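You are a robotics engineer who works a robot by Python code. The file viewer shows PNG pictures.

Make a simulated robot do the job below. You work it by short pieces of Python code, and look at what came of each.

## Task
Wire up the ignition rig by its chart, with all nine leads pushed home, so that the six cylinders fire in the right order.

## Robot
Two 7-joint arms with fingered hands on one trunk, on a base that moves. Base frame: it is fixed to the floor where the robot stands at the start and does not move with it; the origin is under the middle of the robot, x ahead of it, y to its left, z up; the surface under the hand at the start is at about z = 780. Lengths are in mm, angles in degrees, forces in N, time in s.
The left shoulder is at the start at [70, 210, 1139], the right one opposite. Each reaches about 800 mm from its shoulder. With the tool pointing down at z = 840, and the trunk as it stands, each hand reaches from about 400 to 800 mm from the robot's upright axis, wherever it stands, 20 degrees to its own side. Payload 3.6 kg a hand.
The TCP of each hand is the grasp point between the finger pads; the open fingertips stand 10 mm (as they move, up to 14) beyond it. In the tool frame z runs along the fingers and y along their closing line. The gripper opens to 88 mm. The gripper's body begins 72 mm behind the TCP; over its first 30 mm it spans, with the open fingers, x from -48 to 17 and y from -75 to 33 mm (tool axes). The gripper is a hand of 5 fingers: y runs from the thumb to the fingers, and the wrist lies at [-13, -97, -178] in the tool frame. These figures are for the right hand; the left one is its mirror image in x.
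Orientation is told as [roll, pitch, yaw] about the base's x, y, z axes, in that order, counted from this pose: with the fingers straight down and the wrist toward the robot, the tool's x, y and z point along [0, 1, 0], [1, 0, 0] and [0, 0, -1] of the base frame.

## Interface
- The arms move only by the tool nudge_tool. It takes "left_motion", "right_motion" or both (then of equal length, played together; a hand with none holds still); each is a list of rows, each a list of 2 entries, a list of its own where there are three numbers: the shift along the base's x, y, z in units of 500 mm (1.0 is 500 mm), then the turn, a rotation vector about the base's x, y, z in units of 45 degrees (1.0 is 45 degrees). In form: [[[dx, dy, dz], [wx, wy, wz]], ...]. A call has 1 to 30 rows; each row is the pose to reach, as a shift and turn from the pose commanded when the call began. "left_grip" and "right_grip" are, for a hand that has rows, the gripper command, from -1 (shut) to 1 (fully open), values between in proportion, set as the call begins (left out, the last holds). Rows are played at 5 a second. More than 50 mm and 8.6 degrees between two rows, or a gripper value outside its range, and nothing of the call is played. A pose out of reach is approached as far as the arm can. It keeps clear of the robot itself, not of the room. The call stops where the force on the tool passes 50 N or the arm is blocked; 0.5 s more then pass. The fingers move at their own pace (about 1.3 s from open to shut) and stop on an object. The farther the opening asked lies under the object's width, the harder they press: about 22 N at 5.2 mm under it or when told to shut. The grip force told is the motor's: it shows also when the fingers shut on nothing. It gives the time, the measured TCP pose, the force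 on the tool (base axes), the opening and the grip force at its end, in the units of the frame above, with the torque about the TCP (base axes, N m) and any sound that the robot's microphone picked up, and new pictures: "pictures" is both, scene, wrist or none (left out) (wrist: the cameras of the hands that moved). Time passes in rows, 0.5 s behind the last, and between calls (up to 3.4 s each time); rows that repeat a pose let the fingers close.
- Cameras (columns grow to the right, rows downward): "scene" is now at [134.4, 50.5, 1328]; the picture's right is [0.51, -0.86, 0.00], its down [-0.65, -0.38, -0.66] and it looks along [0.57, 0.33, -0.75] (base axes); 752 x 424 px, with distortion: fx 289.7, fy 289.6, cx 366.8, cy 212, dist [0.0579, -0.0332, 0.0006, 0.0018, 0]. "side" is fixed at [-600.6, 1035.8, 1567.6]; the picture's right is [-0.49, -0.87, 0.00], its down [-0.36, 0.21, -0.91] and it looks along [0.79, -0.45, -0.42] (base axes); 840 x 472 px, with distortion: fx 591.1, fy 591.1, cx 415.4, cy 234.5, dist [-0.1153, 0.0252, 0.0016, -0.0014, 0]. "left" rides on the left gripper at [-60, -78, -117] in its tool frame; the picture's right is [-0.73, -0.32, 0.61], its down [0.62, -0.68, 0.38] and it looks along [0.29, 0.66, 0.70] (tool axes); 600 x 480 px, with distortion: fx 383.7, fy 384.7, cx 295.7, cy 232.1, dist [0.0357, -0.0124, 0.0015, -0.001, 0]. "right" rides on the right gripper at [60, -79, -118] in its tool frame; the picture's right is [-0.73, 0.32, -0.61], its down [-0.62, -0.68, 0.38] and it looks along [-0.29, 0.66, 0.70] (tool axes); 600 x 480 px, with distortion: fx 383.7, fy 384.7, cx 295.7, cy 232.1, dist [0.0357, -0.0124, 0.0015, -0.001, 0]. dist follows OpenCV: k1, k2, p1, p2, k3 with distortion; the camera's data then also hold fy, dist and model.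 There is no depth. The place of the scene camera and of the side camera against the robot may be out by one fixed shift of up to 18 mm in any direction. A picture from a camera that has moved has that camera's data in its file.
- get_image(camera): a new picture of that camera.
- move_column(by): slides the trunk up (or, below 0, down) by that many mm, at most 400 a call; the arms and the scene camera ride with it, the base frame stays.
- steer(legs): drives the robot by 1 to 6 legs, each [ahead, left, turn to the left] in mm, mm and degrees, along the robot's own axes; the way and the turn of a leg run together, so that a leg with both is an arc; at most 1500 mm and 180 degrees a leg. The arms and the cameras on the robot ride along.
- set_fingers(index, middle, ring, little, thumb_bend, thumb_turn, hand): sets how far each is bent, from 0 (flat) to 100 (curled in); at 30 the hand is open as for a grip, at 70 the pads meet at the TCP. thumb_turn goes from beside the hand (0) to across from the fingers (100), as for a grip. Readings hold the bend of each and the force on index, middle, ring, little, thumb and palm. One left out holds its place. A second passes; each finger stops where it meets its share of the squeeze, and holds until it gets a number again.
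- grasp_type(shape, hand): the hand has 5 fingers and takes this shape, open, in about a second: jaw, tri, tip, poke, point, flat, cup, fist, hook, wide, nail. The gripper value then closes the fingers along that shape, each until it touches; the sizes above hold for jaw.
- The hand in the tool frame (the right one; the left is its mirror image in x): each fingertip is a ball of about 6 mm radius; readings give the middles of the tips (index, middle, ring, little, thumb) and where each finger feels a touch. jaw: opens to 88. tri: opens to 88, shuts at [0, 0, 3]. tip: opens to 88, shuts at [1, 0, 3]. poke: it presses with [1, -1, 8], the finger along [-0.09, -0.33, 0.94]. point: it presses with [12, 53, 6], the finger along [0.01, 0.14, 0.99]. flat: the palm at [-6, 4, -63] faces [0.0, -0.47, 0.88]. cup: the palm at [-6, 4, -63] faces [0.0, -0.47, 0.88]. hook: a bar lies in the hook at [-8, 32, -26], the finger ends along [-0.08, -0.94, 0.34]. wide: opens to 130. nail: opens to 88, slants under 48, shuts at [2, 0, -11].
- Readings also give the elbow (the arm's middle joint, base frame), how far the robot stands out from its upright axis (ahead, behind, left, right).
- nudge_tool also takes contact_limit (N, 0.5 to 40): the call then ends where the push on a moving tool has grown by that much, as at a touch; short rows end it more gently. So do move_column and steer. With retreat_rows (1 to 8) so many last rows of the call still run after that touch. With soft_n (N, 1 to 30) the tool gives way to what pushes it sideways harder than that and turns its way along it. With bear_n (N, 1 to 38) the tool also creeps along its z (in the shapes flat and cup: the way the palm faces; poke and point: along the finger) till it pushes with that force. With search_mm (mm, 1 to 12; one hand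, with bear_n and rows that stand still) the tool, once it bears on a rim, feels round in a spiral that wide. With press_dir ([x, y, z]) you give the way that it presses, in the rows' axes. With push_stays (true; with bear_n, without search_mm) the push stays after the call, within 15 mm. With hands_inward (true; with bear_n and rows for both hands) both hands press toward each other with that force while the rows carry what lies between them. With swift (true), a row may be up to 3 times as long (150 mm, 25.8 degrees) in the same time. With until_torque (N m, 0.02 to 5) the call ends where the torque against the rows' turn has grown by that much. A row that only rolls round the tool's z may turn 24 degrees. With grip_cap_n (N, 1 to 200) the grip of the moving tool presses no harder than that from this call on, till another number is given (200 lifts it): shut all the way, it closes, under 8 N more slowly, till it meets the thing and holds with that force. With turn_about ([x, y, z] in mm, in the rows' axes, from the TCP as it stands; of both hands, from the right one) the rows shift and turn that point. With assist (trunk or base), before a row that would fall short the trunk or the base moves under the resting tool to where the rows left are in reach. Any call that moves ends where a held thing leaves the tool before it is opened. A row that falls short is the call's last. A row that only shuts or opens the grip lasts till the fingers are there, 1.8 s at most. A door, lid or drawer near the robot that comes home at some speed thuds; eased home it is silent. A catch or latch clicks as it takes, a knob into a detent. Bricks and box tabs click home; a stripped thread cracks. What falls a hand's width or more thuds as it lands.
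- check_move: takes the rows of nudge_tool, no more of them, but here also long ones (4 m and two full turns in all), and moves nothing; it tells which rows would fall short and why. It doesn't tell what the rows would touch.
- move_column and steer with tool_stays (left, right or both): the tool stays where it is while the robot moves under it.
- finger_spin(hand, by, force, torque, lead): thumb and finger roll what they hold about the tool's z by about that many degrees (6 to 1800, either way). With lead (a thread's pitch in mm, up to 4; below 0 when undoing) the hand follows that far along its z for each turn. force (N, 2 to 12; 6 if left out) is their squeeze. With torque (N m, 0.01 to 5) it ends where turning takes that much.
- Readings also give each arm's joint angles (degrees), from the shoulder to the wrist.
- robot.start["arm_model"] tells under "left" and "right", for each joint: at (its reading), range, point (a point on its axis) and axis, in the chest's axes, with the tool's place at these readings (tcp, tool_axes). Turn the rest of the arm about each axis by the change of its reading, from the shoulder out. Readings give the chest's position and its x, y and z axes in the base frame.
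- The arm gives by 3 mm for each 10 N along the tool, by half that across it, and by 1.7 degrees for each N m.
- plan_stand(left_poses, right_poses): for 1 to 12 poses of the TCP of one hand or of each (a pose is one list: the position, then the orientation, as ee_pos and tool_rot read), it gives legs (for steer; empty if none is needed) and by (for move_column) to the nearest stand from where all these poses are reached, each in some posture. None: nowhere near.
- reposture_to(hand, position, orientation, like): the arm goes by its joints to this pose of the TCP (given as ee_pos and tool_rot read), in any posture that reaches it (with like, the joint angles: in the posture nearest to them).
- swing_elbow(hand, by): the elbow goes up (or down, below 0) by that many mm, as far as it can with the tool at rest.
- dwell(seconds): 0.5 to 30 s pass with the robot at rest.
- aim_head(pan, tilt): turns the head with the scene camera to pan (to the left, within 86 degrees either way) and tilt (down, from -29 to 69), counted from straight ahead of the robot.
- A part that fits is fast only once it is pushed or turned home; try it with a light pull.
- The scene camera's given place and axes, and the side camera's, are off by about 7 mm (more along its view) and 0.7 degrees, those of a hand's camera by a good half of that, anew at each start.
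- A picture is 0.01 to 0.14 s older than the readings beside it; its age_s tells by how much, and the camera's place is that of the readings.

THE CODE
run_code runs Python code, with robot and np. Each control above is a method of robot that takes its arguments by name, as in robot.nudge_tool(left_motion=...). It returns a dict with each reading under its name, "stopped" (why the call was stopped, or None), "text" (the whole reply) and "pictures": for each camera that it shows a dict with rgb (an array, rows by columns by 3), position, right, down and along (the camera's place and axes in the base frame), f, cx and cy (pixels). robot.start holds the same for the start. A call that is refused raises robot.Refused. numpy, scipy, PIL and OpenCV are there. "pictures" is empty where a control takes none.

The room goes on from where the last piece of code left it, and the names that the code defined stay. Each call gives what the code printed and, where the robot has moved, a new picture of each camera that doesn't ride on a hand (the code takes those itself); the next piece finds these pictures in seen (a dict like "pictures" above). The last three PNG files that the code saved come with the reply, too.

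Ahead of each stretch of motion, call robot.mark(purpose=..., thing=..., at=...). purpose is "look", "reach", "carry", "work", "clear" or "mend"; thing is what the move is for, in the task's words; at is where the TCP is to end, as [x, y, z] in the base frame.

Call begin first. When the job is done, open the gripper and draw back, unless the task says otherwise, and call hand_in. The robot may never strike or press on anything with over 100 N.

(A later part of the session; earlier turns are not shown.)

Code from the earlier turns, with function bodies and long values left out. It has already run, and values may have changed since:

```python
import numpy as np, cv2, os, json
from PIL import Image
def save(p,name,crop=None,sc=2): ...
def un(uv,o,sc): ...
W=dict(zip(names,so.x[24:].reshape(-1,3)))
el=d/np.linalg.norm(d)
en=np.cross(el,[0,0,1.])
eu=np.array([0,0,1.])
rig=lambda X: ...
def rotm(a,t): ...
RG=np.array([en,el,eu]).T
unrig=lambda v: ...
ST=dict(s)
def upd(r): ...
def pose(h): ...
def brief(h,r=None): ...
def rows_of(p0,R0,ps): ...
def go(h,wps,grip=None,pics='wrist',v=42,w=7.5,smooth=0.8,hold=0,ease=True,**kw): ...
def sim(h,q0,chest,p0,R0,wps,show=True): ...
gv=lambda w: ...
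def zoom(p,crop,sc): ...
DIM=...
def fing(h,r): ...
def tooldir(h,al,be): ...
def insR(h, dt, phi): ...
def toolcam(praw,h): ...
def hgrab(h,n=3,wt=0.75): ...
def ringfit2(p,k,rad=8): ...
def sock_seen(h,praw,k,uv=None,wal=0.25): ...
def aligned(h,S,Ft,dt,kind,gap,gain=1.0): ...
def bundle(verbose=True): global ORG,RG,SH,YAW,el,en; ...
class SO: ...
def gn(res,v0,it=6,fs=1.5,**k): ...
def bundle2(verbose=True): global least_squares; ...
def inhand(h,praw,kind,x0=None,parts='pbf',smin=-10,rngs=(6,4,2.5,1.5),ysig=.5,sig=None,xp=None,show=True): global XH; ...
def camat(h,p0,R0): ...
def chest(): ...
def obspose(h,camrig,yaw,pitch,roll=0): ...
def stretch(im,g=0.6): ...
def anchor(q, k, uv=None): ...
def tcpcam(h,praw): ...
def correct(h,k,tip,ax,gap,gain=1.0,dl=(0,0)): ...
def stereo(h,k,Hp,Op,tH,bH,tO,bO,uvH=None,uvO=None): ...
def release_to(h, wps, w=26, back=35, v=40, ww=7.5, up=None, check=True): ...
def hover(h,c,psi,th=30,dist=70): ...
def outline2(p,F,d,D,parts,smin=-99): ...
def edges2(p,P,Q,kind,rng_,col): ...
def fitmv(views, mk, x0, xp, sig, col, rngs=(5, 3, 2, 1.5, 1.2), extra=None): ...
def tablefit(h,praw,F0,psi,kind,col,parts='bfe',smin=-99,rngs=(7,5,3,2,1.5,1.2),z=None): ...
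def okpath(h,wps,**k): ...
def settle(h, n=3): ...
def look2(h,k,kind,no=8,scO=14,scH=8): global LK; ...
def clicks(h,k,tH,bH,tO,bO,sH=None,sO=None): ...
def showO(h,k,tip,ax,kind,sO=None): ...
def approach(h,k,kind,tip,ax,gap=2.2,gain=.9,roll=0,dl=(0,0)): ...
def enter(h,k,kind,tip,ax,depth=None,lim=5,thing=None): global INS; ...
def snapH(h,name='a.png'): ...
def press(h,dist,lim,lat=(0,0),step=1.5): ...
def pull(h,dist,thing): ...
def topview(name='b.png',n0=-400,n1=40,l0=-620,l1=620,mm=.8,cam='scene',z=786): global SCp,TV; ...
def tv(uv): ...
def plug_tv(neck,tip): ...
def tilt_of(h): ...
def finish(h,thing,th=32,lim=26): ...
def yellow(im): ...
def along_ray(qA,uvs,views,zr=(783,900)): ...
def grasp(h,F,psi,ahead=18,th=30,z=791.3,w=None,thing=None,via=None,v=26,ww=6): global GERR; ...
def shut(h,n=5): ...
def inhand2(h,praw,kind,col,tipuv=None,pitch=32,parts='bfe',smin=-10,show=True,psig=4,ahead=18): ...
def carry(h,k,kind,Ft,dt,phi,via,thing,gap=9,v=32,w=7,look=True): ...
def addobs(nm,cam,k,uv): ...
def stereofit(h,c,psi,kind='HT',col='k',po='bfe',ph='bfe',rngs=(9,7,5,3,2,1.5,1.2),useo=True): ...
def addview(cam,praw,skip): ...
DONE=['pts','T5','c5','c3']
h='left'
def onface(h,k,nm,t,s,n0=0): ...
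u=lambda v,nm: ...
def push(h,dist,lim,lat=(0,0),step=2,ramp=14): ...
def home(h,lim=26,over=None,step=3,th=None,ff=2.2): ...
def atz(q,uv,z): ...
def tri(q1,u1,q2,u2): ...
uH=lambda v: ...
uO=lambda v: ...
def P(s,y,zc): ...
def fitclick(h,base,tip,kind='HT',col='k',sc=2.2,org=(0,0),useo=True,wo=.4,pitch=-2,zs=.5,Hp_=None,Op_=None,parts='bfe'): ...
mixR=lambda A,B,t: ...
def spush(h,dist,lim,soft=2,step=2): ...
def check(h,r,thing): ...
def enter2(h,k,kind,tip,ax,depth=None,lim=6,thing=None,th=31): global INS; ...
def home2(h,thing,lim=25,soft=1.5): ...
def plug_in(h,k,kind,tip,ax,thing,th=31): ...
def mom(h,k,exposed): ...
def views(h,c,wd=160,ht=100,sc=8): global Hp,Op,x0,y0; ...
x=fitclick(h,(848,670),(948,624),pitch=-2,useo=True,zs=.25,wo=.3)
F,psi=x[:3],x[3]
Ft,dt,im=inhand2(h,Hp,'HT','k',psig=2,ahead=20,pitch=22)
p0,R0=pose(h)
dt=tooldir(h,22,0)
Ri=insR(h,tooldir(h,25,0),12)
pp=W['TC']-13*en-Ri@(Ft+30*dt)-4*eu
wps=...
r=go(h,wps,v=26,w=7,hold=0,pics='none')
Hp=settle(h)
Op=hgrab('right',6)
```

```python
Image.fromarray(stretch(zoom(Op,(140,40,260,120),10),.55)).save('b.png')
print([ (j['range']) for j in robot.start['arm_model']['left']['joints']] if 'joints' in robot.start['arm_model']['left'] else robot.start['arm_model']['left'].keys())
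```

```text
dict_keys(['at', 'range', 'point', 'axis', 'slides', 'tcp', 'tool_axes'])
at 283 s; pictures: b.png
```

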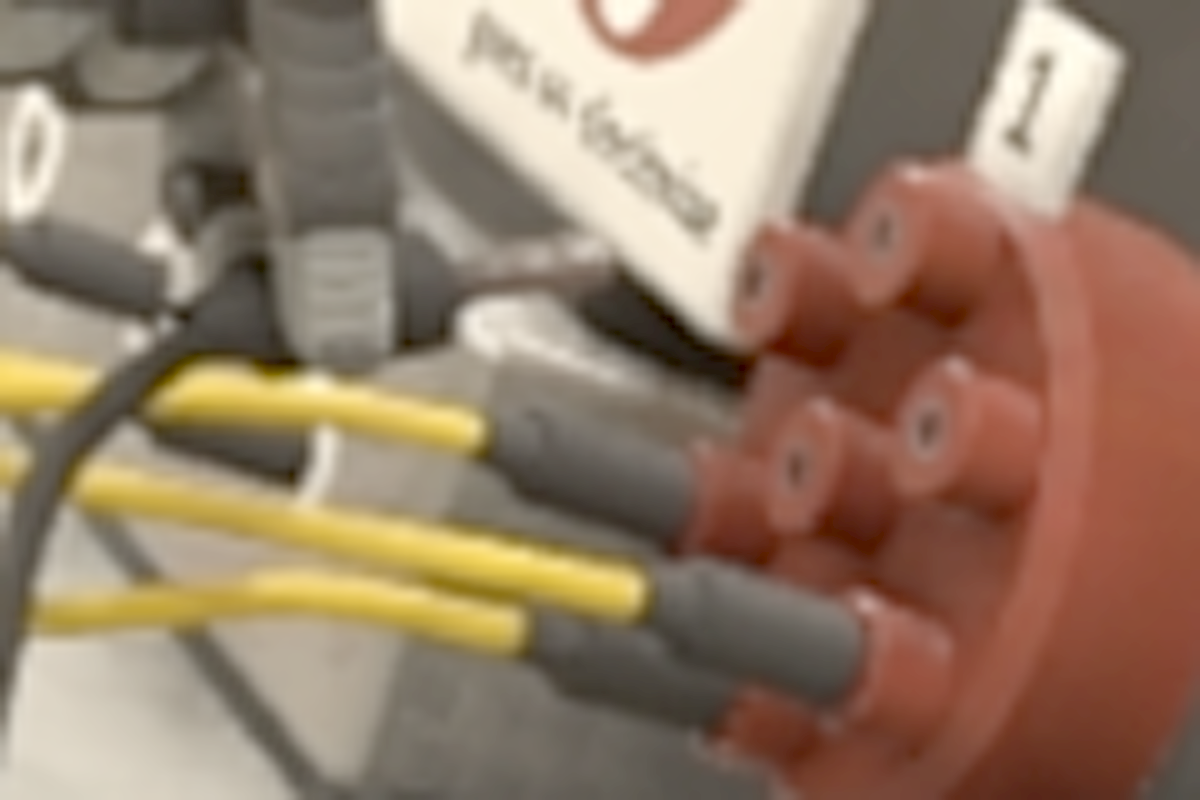

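```python
print(robot.start['arm_model']['left']['range'])
tip,ax=stereo(h,'TC',Hp,Op,un((778,422),(0,0),2),un((683,533),(0,0),2),un((620,258),(140,40),10),un((215,318),(140,40),10),un((906,245),(0,0),2),un((796,468),(140,40),10))
print(np.degrees(np.arcsin(ax[2])))
```

```text
[[-66.0, 170.0], [-23.0, 147.0], [-147.0, 147.0], [2.0, 144.0], [-164.0, 164.0], [-81.0, 81.0], [-172.0, 172.0]]
anchor shifts [0.4 1.5 1.3] [-1.2  0.5 -0.9] | tip-socket [-62.8 -45.7  27. ] axis l,z [18.2 19. ] obs px resid [-1.3  0.2]
tool tip [-51.3  11.7   4. ] pitch 1.4 yaw 14.4
19.340092692932487
at 283 s; pictures: none, as the robot has not moved
```

```python
p0,R0=pose(h); tt=np.array([-51.3,11.7,4.]); dt=tooldir(h,1.4,14.4)
Rf=insR(h,tooldir(h,31,-3),12); pf=W['TC']-19*en-Rf@np.array([0,0,4.])
for th_,yw in ((17,10),(20,8),(14,12)):
    Ri=insR(h,tooldir(h,th_,yw),12); pp=W['TC']-13*en-Ri@tt
    wps=[(pp-22*en+8*eu-10*el,mixR(R0,Ri,.7)),(pp-8*en+1*eu,Ri),(pp,Ri),(pp+14*en,Ri),(pf-16*en,Rf),(pf+10*en,Rf)]
    print(th_,yw,rig(pp),RG.T@(Ri@dt)*57.3,okpath(h,wps,v=24,w=7))
    sim(h,ST['left_joint angles'],chest(),p0,R0,wps)
```

```text
17 10 [-64.5  -5.1 894.4] [55.1  7.8 13.6] (10, 'every row is in reach')
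[-86.5 -15.1 902.4] err 0.0 worst 0.0 margin 11 [ 60.  54. -83.  85.  40. -70. 136.] elbow [245. 442. -96.]
[-72.5  -5.1 895.4] err 0.0 worst 0.0 margin 14 [ 59.  52. -80.  79.  42. -67. 127.] elbow [ 251.  434. -102.]
[-64.5  -5.1 894.4] err 0.0 worst 0.0 margin 14 [ 59.  51. -79.  76.  42. -67. 126.] elbow [ 256.  428. -106.]
[-50.5  -5.1 894.4] err 0.0 worst 0.0 margin 15 [ 59.  48. -78.  72.  42. -66. 123.] elbow [ 266.  418. -109.]
[-37.1   0.6 908.2] err 0.0 worst 0.0 margin 8 [ 49.  45. -62.  74.  27. -73. 139.] elbow [ 255.  408. -141.]
[-11.1   0.6 908.2] err 0.0 worst 0.0 margin 10 [ 50.  39. -56.  65.  24. -71. 134.] elbow [ 272.  384. -150.]
20 8 [-63.7  -7.5 892.3] [54.1 10.3 15.9] (9, 'every row is in reach')
[-85.7 -17.5 900.3] err 0.0 worst 0.0 margin 10 [ 58.  54. -80.  86.  38. -71. 138.] elbow [ 243.  440. -103.]
[-71.7  -7.5 893.3] err 0.0 worst 0.0 margin 13 [ 56.  52. -76.  80.  38. -68. 131.] elbow [ 246.  433. -112.]
[-63.7  -7.5 892.3] err 0.0 worst 0.0 margin 13 [ 55.  50. -74.  77.  38. -68. 129.] elbow [ 251.  427. -117.]
[-49.7  -7.5 892.3] err 0.0 worst 0.0 margin 14 [ 56.  48. -73.  73.  38. -67. 127.] elbow [ 260.  417. -120.]
[-37.1   0.6 908.2] err 0.0 worst 0.0 margin 8 [ 48.  45. -59.  74.  26. -73. 138.] elbow [ 253.  406. -146.]
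[-11.1   0.6 908.2] err 0.0 worst 0.0 margin 9 [ 49.  39. -54.  65.  23. -72. 133.] elbow [ 271.  382. -153.]
14 12 [-65.1  -2.6 896.6] [55.9  5.1 11.3] (10, 'every row is in reach')
[-87.1 -12.6 904.6] err 0.0 worst 0.0 margin 11 [ 62.  55. -85.  85.  43. -70. 133.] elbow [248. 442. -90.]
[-73.1  -2.6 897.6] err 0.0 worst 0.0 margin 14 [ 62.  52. -84.  77.  45. -67. 123.] elbow [256. 434. -94.]
[-65.1  -2.6 896.6] err 0.0 worst 0.0 margin 14 [ 62.  51. -83.  75.  46. -67. 122.] elbow [261. 428. -97.]
[-51.1  -2.6 896.6] err 0.0 worst 0.0 margin 15 [ 63.  48. -82.  70.  46. -66. 119.] elbow [271. 418. -99.]
[-37.1   0.6 908.2] err 0.0 worst 0.0 margin 8 [ 50.  45. -62.  74.  27. -73. 140.] elbow [ 255.  409. -141.]
[-11.1   0.6 908.2] err 0.0 worst 0.0 margin 10 [ 50.  39. -57.  65.  24. -71. 134.] elbow [ 272.  384. -149.]
at 283 s; pictures: scene, side
```

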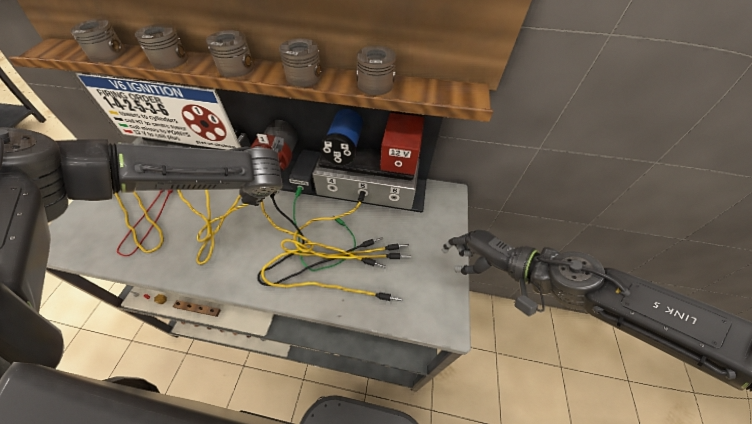

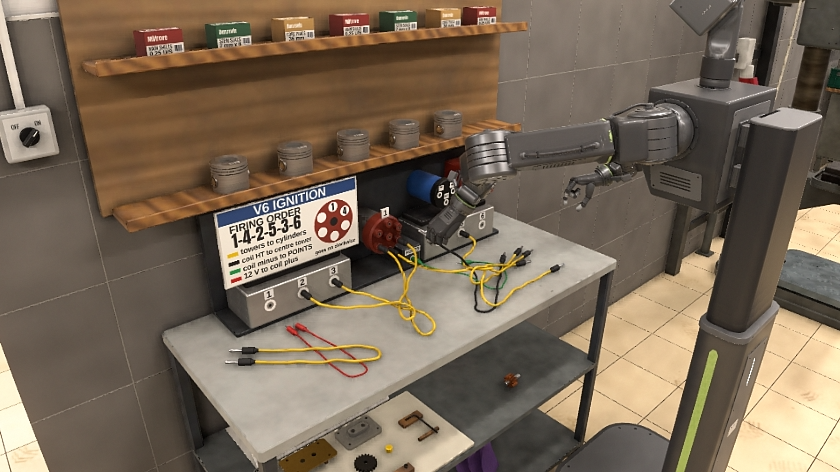

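```python
Ri=insR(h,tooldir(h,17,10),12); pp=W['TC']-13*en-Ri@tt
wps=[(pp-22*en+10*eu-10*el,mixR(R0,Ri,.7)),(pp-8*en+2*eu,Ri),(pp,Ri)]
robot.mark(purpose='carry',thing='black lead to the centre tower',at=pp.tolist())
r=go(h,wps,v=20,w=6,hold=1,pics='none'); fing(h,r); _=look2(h,'TC','HT')
```

```text
t 285.0 stop None | left [593.9, 373.7, 894.6] [-19.0, 12.1, 91.9] F [-1.0, -1.1, -0.9] T [-0.03, -0.06, 0.06] w 8.6 g 22.7 q [  79.   50. -111.   77.   54.  -58.  136.]
tips [-1.1, 10.4, 2.9] [-2.0, -11.2, 2.0] ff [21.2, 0.1, 0.0, 0.1, 22.2, 0.1] touch [[-1.1, 7.4, 2.8], None, None, None, [-0.7, -8.1, 1.1]] []
at 286 s; pictures: scene, side, H.png, O.png
```

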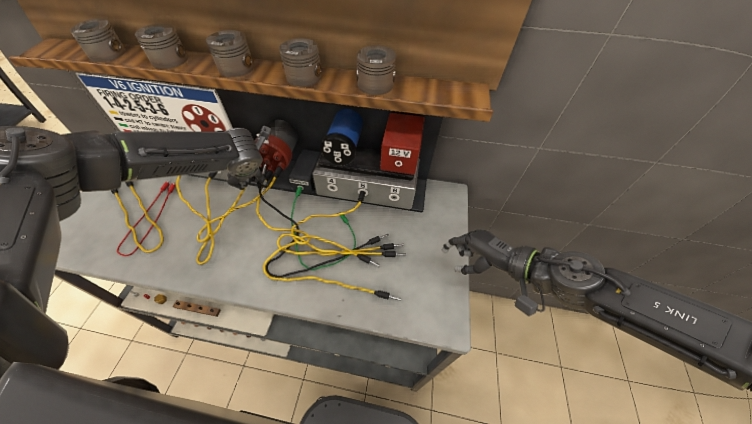

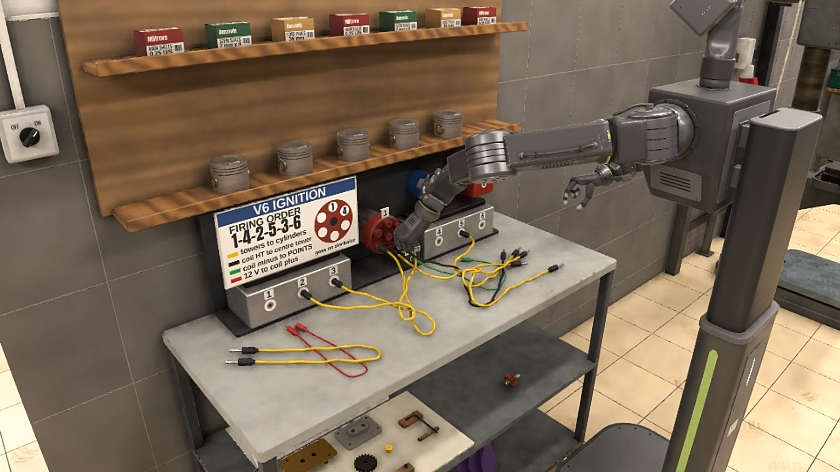

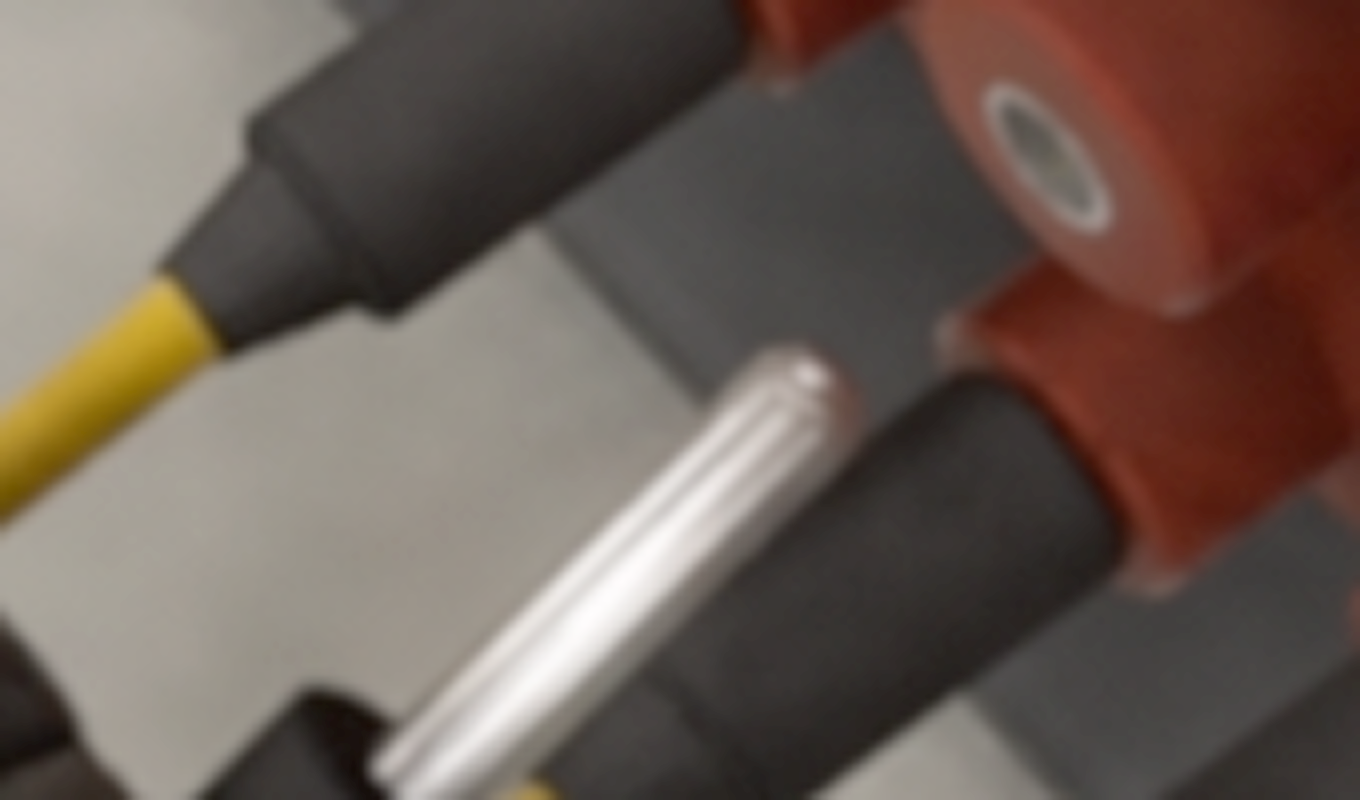

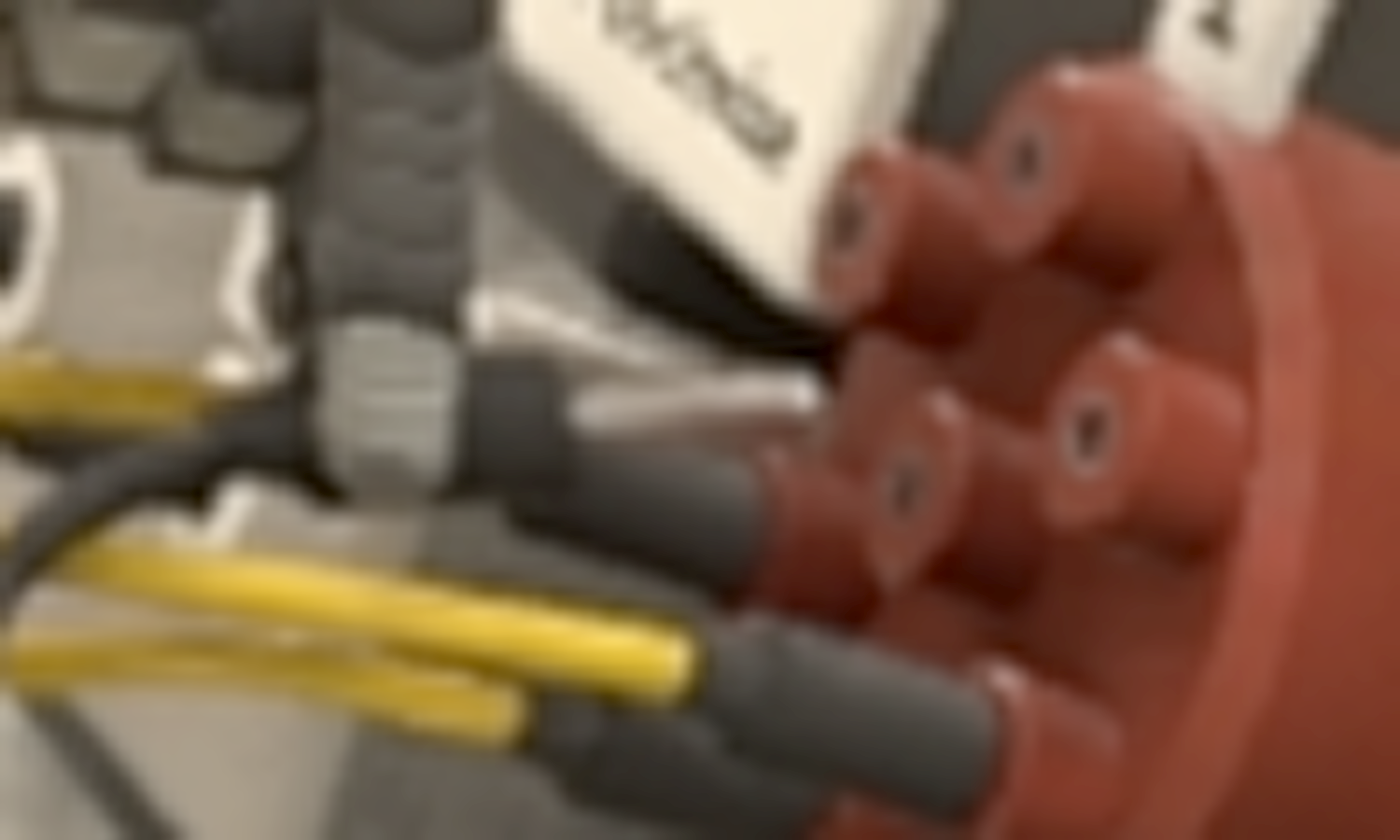

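```python
tip,ax=clicks(h,'TC',(836,362),(425,790),(825,398),(215,443),sH=(1047,157),sO=(903,489))
```

```text
anchor shifts [-0.1  0.6  0.2] [-1.   0.4 -0.8] | tip-socket [-16.9  -4.9   6.7] axis l,z [ 1.6 21.6] obs px resid [-1.   0.1]
tool tip [-50.5   3.6  -1.5] pitch -5.1 yaw 5.7
at 286 s; pictures: none, as the robot has not moved
```

```python
robot.mark(purpose='carry',thing='black lead to the centre tower',at=(pose(h)[0]+14*en-6*eu+5*el).tolist())
_=approach(h,'TC','HT',tip,ax,gap=3.5,gain=0.0,dl=(0,1.1))
```

```text
t 287.9 stop None | left [604.6, 381.7, 889.7] [-18.9, 12.1, 92.0] F [-0.5, -0.9, 0.4] T [-0.04, 0.05, 0.06] w 8.4 g 22.3 q [  78.   48. -110.   71.   56.  -56.  133.]
tips [-1.1, 10.4, 2.9] [-0.2, -10.4, 1.3] ff [19.8, 0.0, 0.0, 0.0, 21.2, 0.0] touch [[-1.5, 8.2, 2.7], None, None, None, [0.5, -8.2, 2.2]] []
tracking [-1.3  0.8  0.7]
at 288 s; pictures: scene, side, H.png, O.png
```

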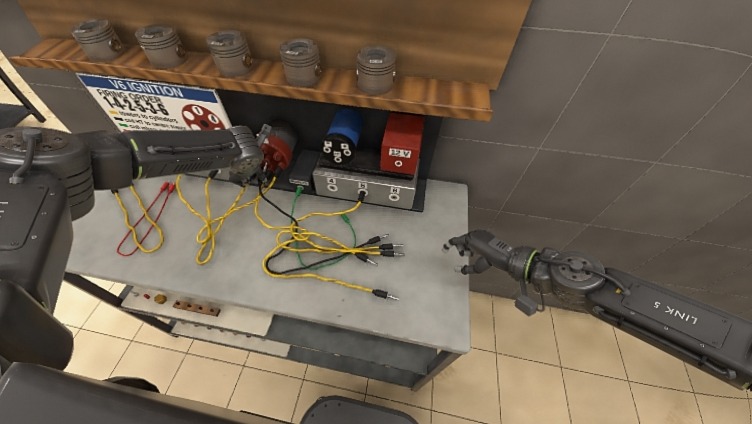

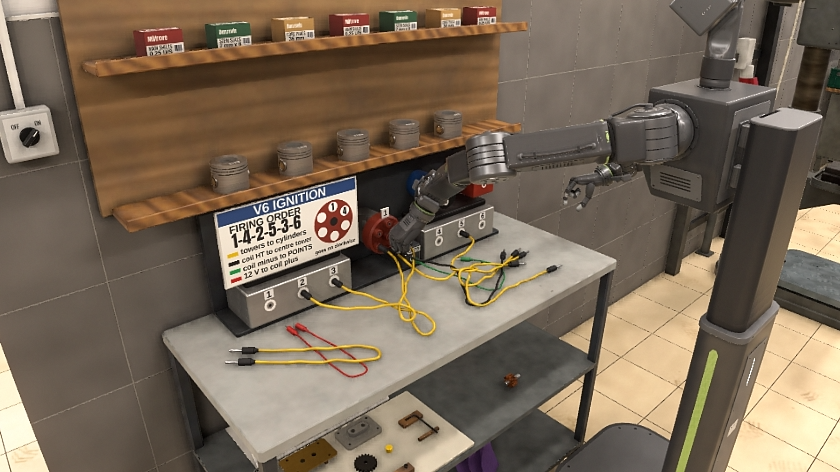

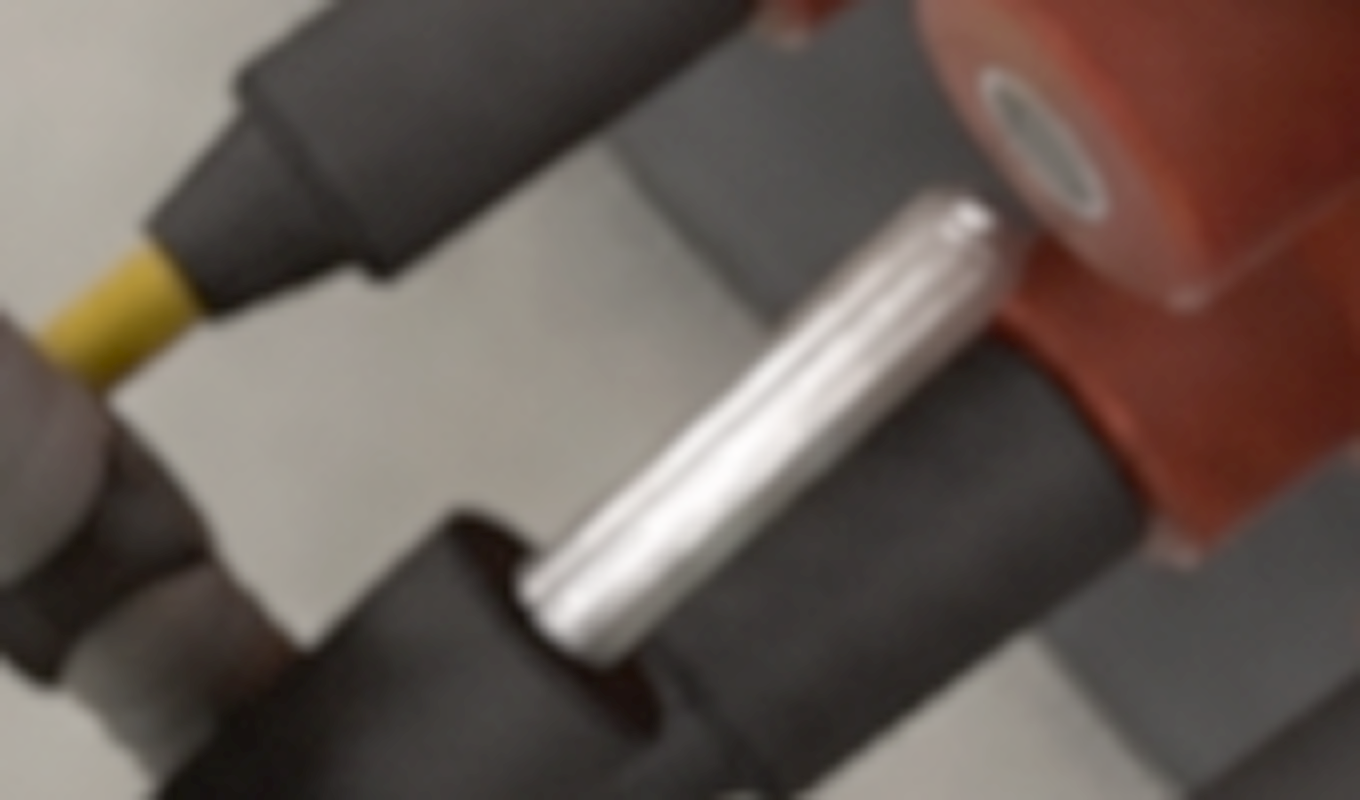

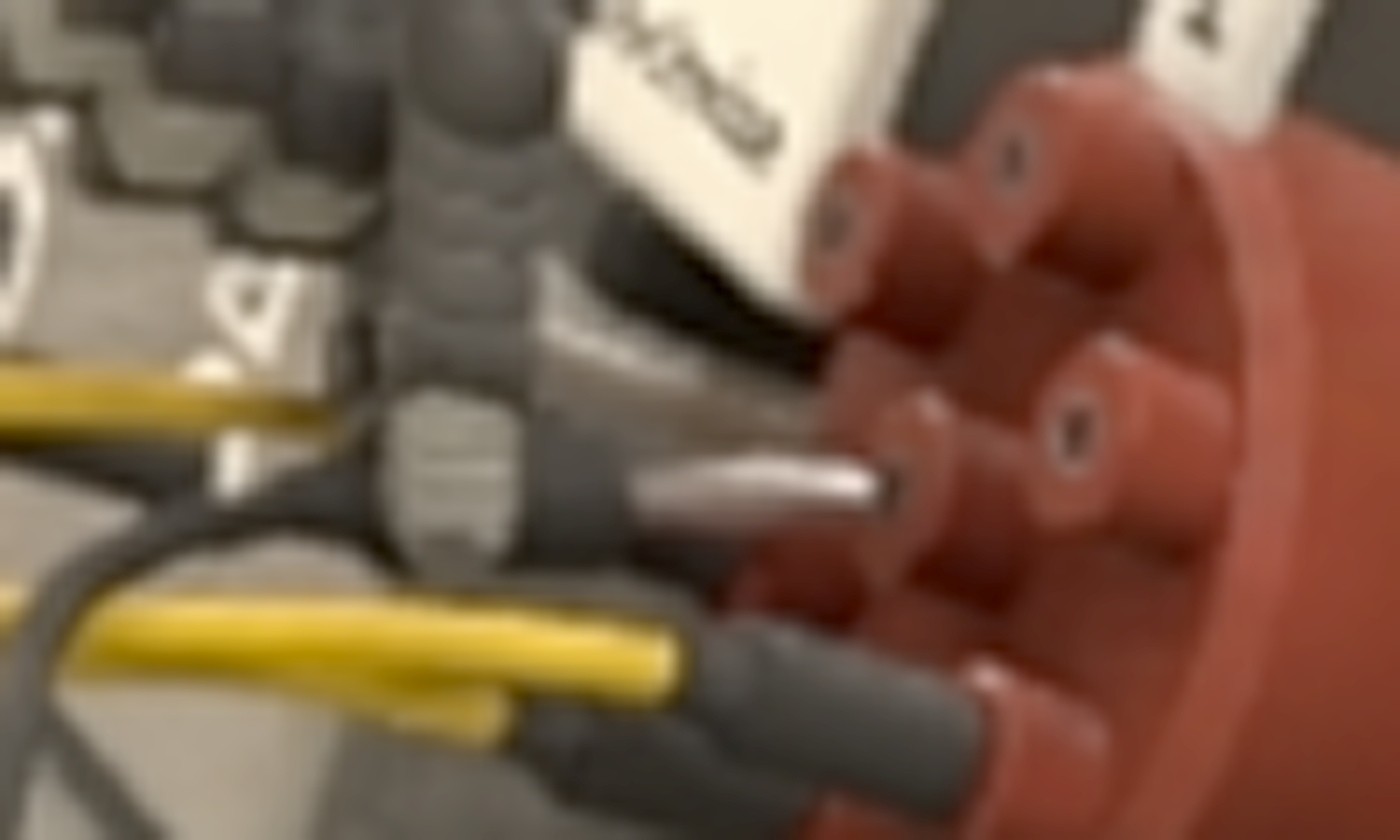

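```python
tip,ax=clicks(h,'TC',(998,203),(575,620),(886,486),(280,510),sH=(1043,143),sO=(889,489))
```

```text
anchor shifts [ 0.6 -0.2  0.1] [-1.   0.4 -0.7] | tip-socket [-3.5 -0.9 -0.5] axis l,z [ 0.9 19.6] obs px resid [-1.6  0.1]
tool tip [-50.5   3.2   0.9] pitch -3.0 yaw 5.5
at 288 s; pictures: none, as the robot has not moved
```

```python
def moment(h,depth):
    p0,R0=pose(h); F=np.array(ST[h+'_wrist_force']); T=np.array(ST[h+'_wrist_torque'])
    ax0=INS['home']+R0@np.array([0,0,4.]); c=ax0+(19+max(depth-3,3)/2)*en
    M=T-np.cross((c-p0)/1000,F); lev=(c-p0)@en/1000; Mr=RG.T@M
    dF=np.array([0,Mr[2],-Mr[1]])/lev   # change of the wrist force that would cancel the cocking
    print('  F rig',RG.T@F,'M',np.round(Mr,3).tolist(),'lever %.0f'%(lev*1000),'dF',dF); return dF
def home3(h,thing,side=3.0,dyaw=0,th=31):
    HT=INS['kind']=='HT'; lp=DIM[INS['kind']]['lp']; m=np.array([0,0,2.6]); p0,R0=pose(h); n=(INS['home']-p0)@en
    yv=R0[:,1]-(R0[:,1]@en)*en; yv/=np.linalg.norm(yv); zp=np.cross(en,yv); zp*=np.sign(zp@R0[:,2])
    dF=RG@moment(h,lp-n); lat=-side*yv+(np.clip(-.6*dF@zp,-1.5,1.5)-.5)*zp
    dth=max(0,th-tilt_of(h)); ps=[]; n1=(n-7+5) if HT else n+2
    for t in np.linspace(0,n1,int(np.ceil(n1/2.5))+1)[1:]:
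        f=min(1,t/9); R=rotm(np.cross(yv,en),np.radians(dyaw*f))@R0@rotm(np.array([0,1.,0]),np.radians(dth*f)*(1 if h=='right' else -1)) if True else R0
        ps.append((p0+R0@m-R@m+t*en+lat*min(1,t/7),R))
    r=upd(robot.nudge_tool(**{h+'_motion':rows_of(p0,R0,ps)},contact_limit=15)); brief(h); fing(h,r)
    if r.get('heard') and 'snap' in r['heard']: return check(h,r,thing)
    n=(INS['home']-pose(h)[0])@en; print('to home %.1f'%n); dF=moment(h,lp-n-2); Fn=-(RG.T@ST[h+'_wrist_force'])[0]
    c2=np.clip(-.55*dF[1:],-2.5,2.5)
    r=push(h,max(n,0)+5+.45*max(0,21-Fn),max(8,28-Fn),lat=c2,ramp=4); moment(h,lp)
    return check(h,r,thing)
# sign check of dyaw: a positive value must bring the thumb forward
p0,R0=pose(h); yv=R0[:,1]-(R0[:,1]@en)*en; yv/=np.linalg.norm(yv); print('thumb forward by',(rotm(np.cross(yv,en),np.radians(8))@(-14*R0[:,1])+14*R0[:,1])@en)
r=enter2(h,'TC','HT',tip,ax,thing='black lead into the centre tower',lim=7); snapH(h)
```

```text
thumb forward by -1.9005200376663787
t 290.8 stop None | left [615.1, 386.1, 906.1] [-32.5, 11.9, 91.9] F [-6.6, -2.3, -4.5] T [-0.01, 0.13, 0.13] w 8.5 g 22.2 q [  77.   52. -110.   78.   41.  -51.  151.]
tips [-1.1, 10.4, 2.9] [1.1, -10.8, 1.6] ff [20.2, 0.0, 0.1, 0.0, 21.1, 0.1] touch [[-1.7, 6.5, 3.0], None, None, None, [1.3, -7.9, 2.5]] []
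depth 10.8 to home [19.2 -0.4  2.7] F rig [-6.9 -0.9 -4.5] tilt 30
at 291 s; pictures: scene, side, a.png
```

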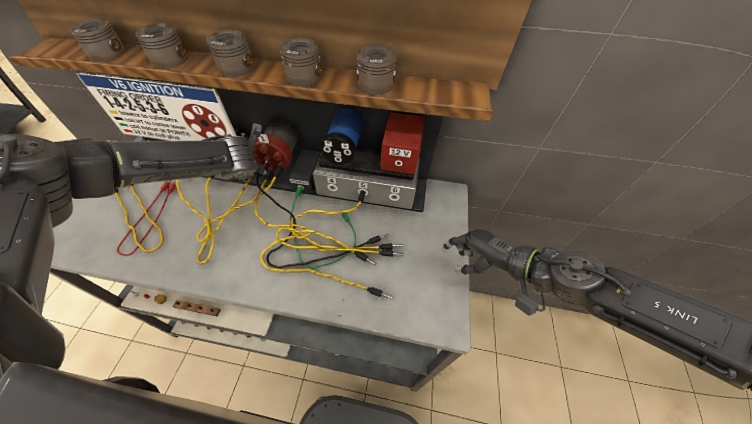

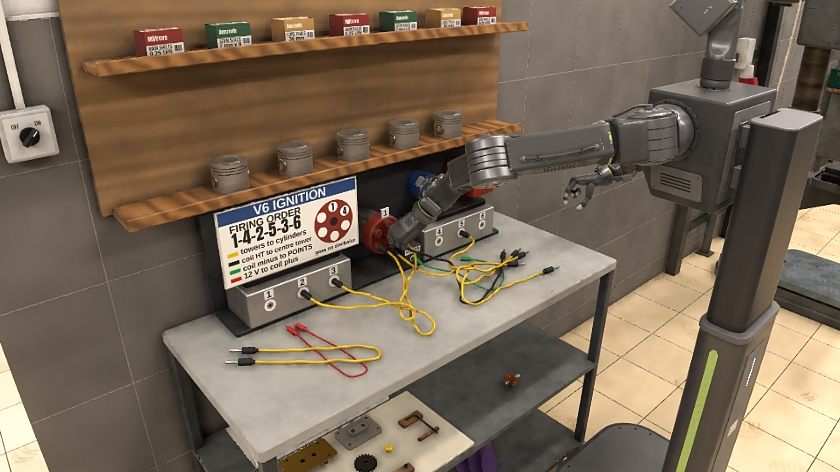

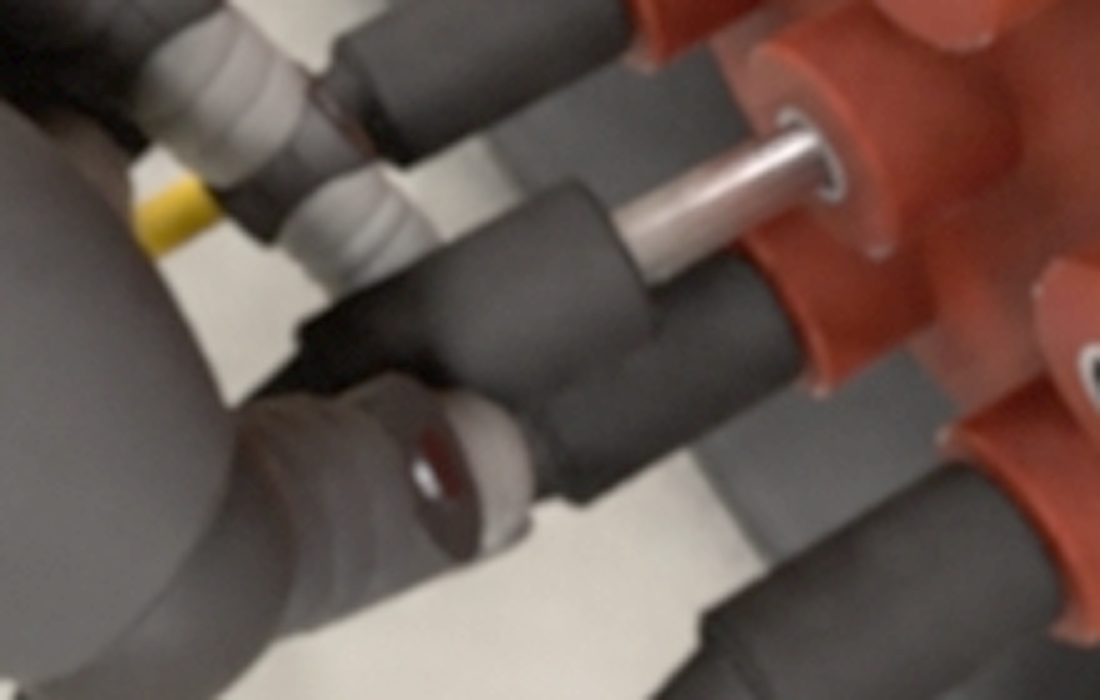

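```python
def home3(h,thing,side=3.0,dyaw=0,th=31):
    HT=INS['kind']=='HT'; lp=DIM[INS['kind']]['lp']; m=np.array([0,0,2.6]); p0,R0=pose(h); n=(INS['home']-p0)@en
    yv=R0[:,1]-(R0[:,1]@en)*en; yv/=np.linalg.norm(yv); zp=np.cross(en,yv); zp*=np.sign(zp@R0[:,2])
    dF=RG@moment(h,lp-n); lat=-side*yv+(np.clip(-.6*dF@zp,-1.5,1.5)-.5)*zp
    dth=max(0,th-tilt_of(h)); ps=[]; n1=(n-7+4) if HT else n+2
    for t in np.linspace(0,n1,int(np.ceil(n1/2.5))+1)[1:]:
        f=min(1,t/9); R=rotm(np.cross(en,yv),np.radians(dyaw*f))@R0@rotm(np.array([0,1.,0]),np.radians(dth*f)*(1 if h=='right' else -1))
        ps.append((p0+R0@m-R@m+t*en+lat*min(1,t/7),R))
    r=upd(robot.nudge_tool(**{h+'_motion':rows_of(p0,R0,ps)},contact_limit=15)); brief(h); fing(h,r)
    if r.get('heard') and 'snap' in r['heard']: return check(h,r,thing)
    n=(INS['home']-pose(h)[0])@en; print('to home %.1f'%n); dF=moment(h,lp-n-2); Fn=-(RG.T@ST[h+'_wrist_force'])[0]
    c2=np.clip(-.55*dF[1:],-2.5,2.5)
    r=push(h,max(n,0)+5+.45*max(0,21-Fn),max(8,28-Fn),lat=c2,ramp=4); moment(h,lp)
    return check(h,r,thing)
r=home3(h,'black lead at the centre tower',side=3.0,dyaw=9)
```

```text
F rig [-6.9 -0.9 -4.5] M [0.01, -0.073, 0.181] lever 44 dF [0.  4.1 1.7]
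t 292.6 stop None | left [629.3, 387.2, 907.2] [-31.4, 11.9, 101.0] F [-14.5, -4.6, -2.0] T [-0.01, 0.08, 0.05] w 8.5 g 22.5 q [  76.   46. -108.   72.   45.  -58.  154.]
tips [-1.1, 10.4, 2.9] [3.1, -11.8, 2.5] ff [19.6, 0.0, 0.1, 0.0, 20.7, 0.0] touch [[-0.9, 7.2, 3.2], None, None, None, [2.4, -7.3, 1.0]] []
to home 5.1
  F rig [-15.1  -1.6  -2. ] M [0.01, -0.018, 0.099] lever 36 dF [0.  2.7 0.5]
t 294.4 stop None | left [640.1, 389.1, 908.0] [-31.4, 11.9, 101.3] F [-18.0, -3.3, 0.9] T [-0.06, 0.07, 0.17] w 8.6 g 22.1 q [  77.   44. -109.   68.   47.  -56.  153.]
tips [-1.1, 10.4, 2.9] [3.4, -11.0, 0.8] ff [22.1, 0.0, 0.1, 0.0, 21.5, 0.0] touch [[-0.6, 8.4, 3.5], None, None, None, [4.5, -7.4, 1.6]] [('heard', 'snap')]
to home [-5.9  1.6  0.8] F rig [-18.3   0.4   0.9] HEARD snap
  F rig [-18.3   0.4   0.9] M [-0.047, 0.06, 0.142] lever 29 dF [ 0.   5.  -2.1]
t 295.7 stop None | left [636.5, 386.7, 907.9] [-31.8, 11.9, 100.9] F [5.4, 3.8, -0.6] T [0.02, -0.01, 0.07] w 8.5 g 22.1 q [  77.   46. -109.   72.   45.  -57.  155.]
tips [-1.1, 10.4, 2.9] [0.9, -11.2, 2.7] ff [21.4, 0.0, 0.0, 0.0, 19.4, 0.0] touch [[-0.7, 7.8, 3.0], None, None, None, [1.3, -6.9, 1.7]] []
moved [-4.  -1.6 -0.1] F rig [ 6.1  2.6 -0.6]
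at 296 s; pictures: scene, side, a.png
```

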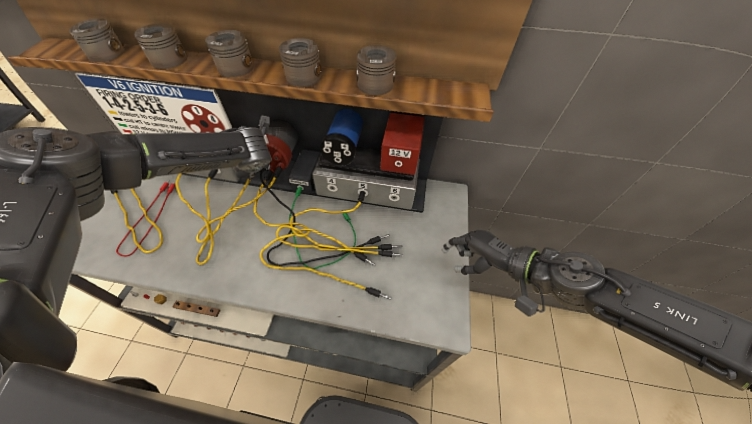

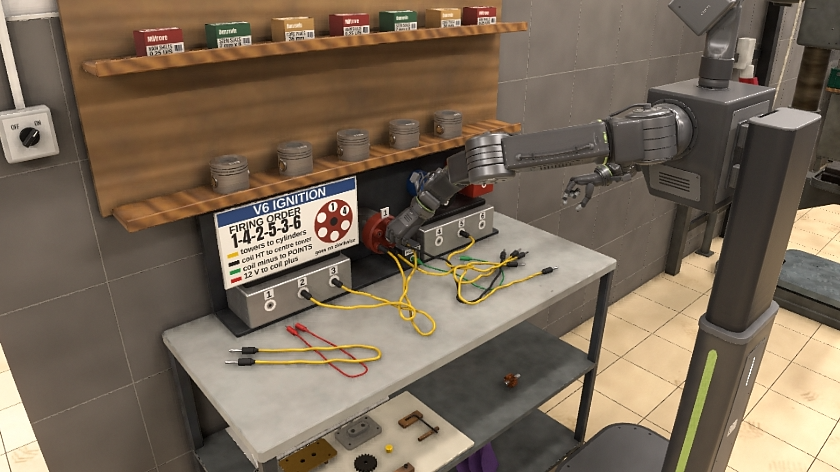

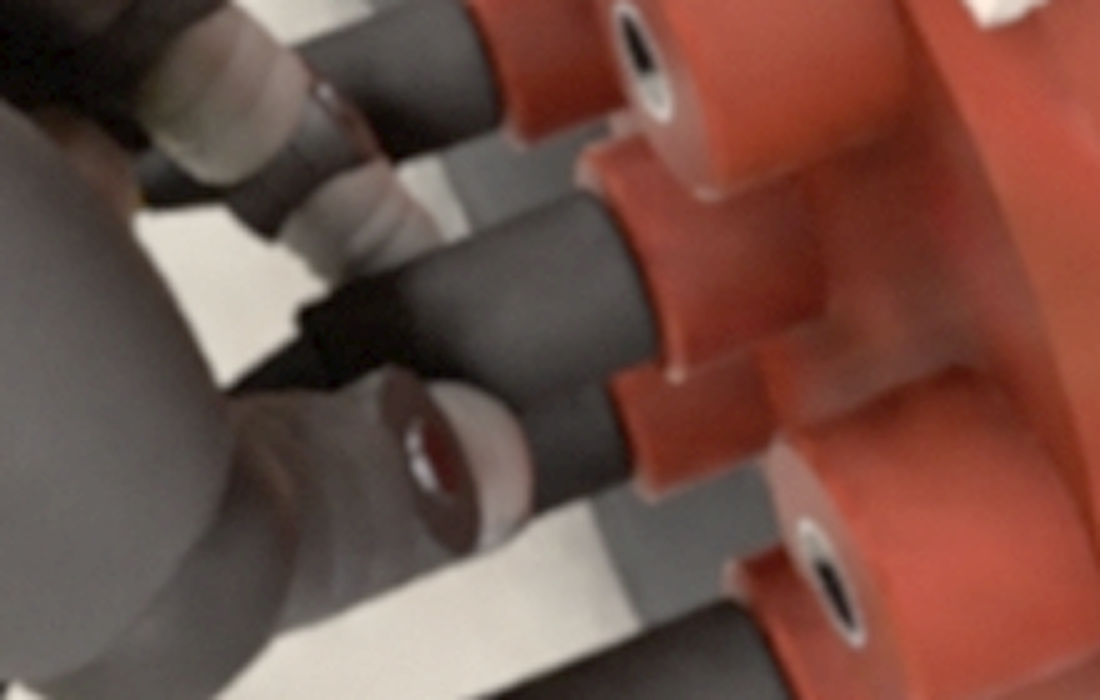

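```python
DONE.append('TC')
topview('b.png',-360,40,-470,50,.4)
Op=hgrab('right',8); Image.fromarray(stretch(zoom(Op,(0,90,290,400),4.2),.8)).save('c.png')
```

```text
at 296 s; pictures: b.png, c.png
```

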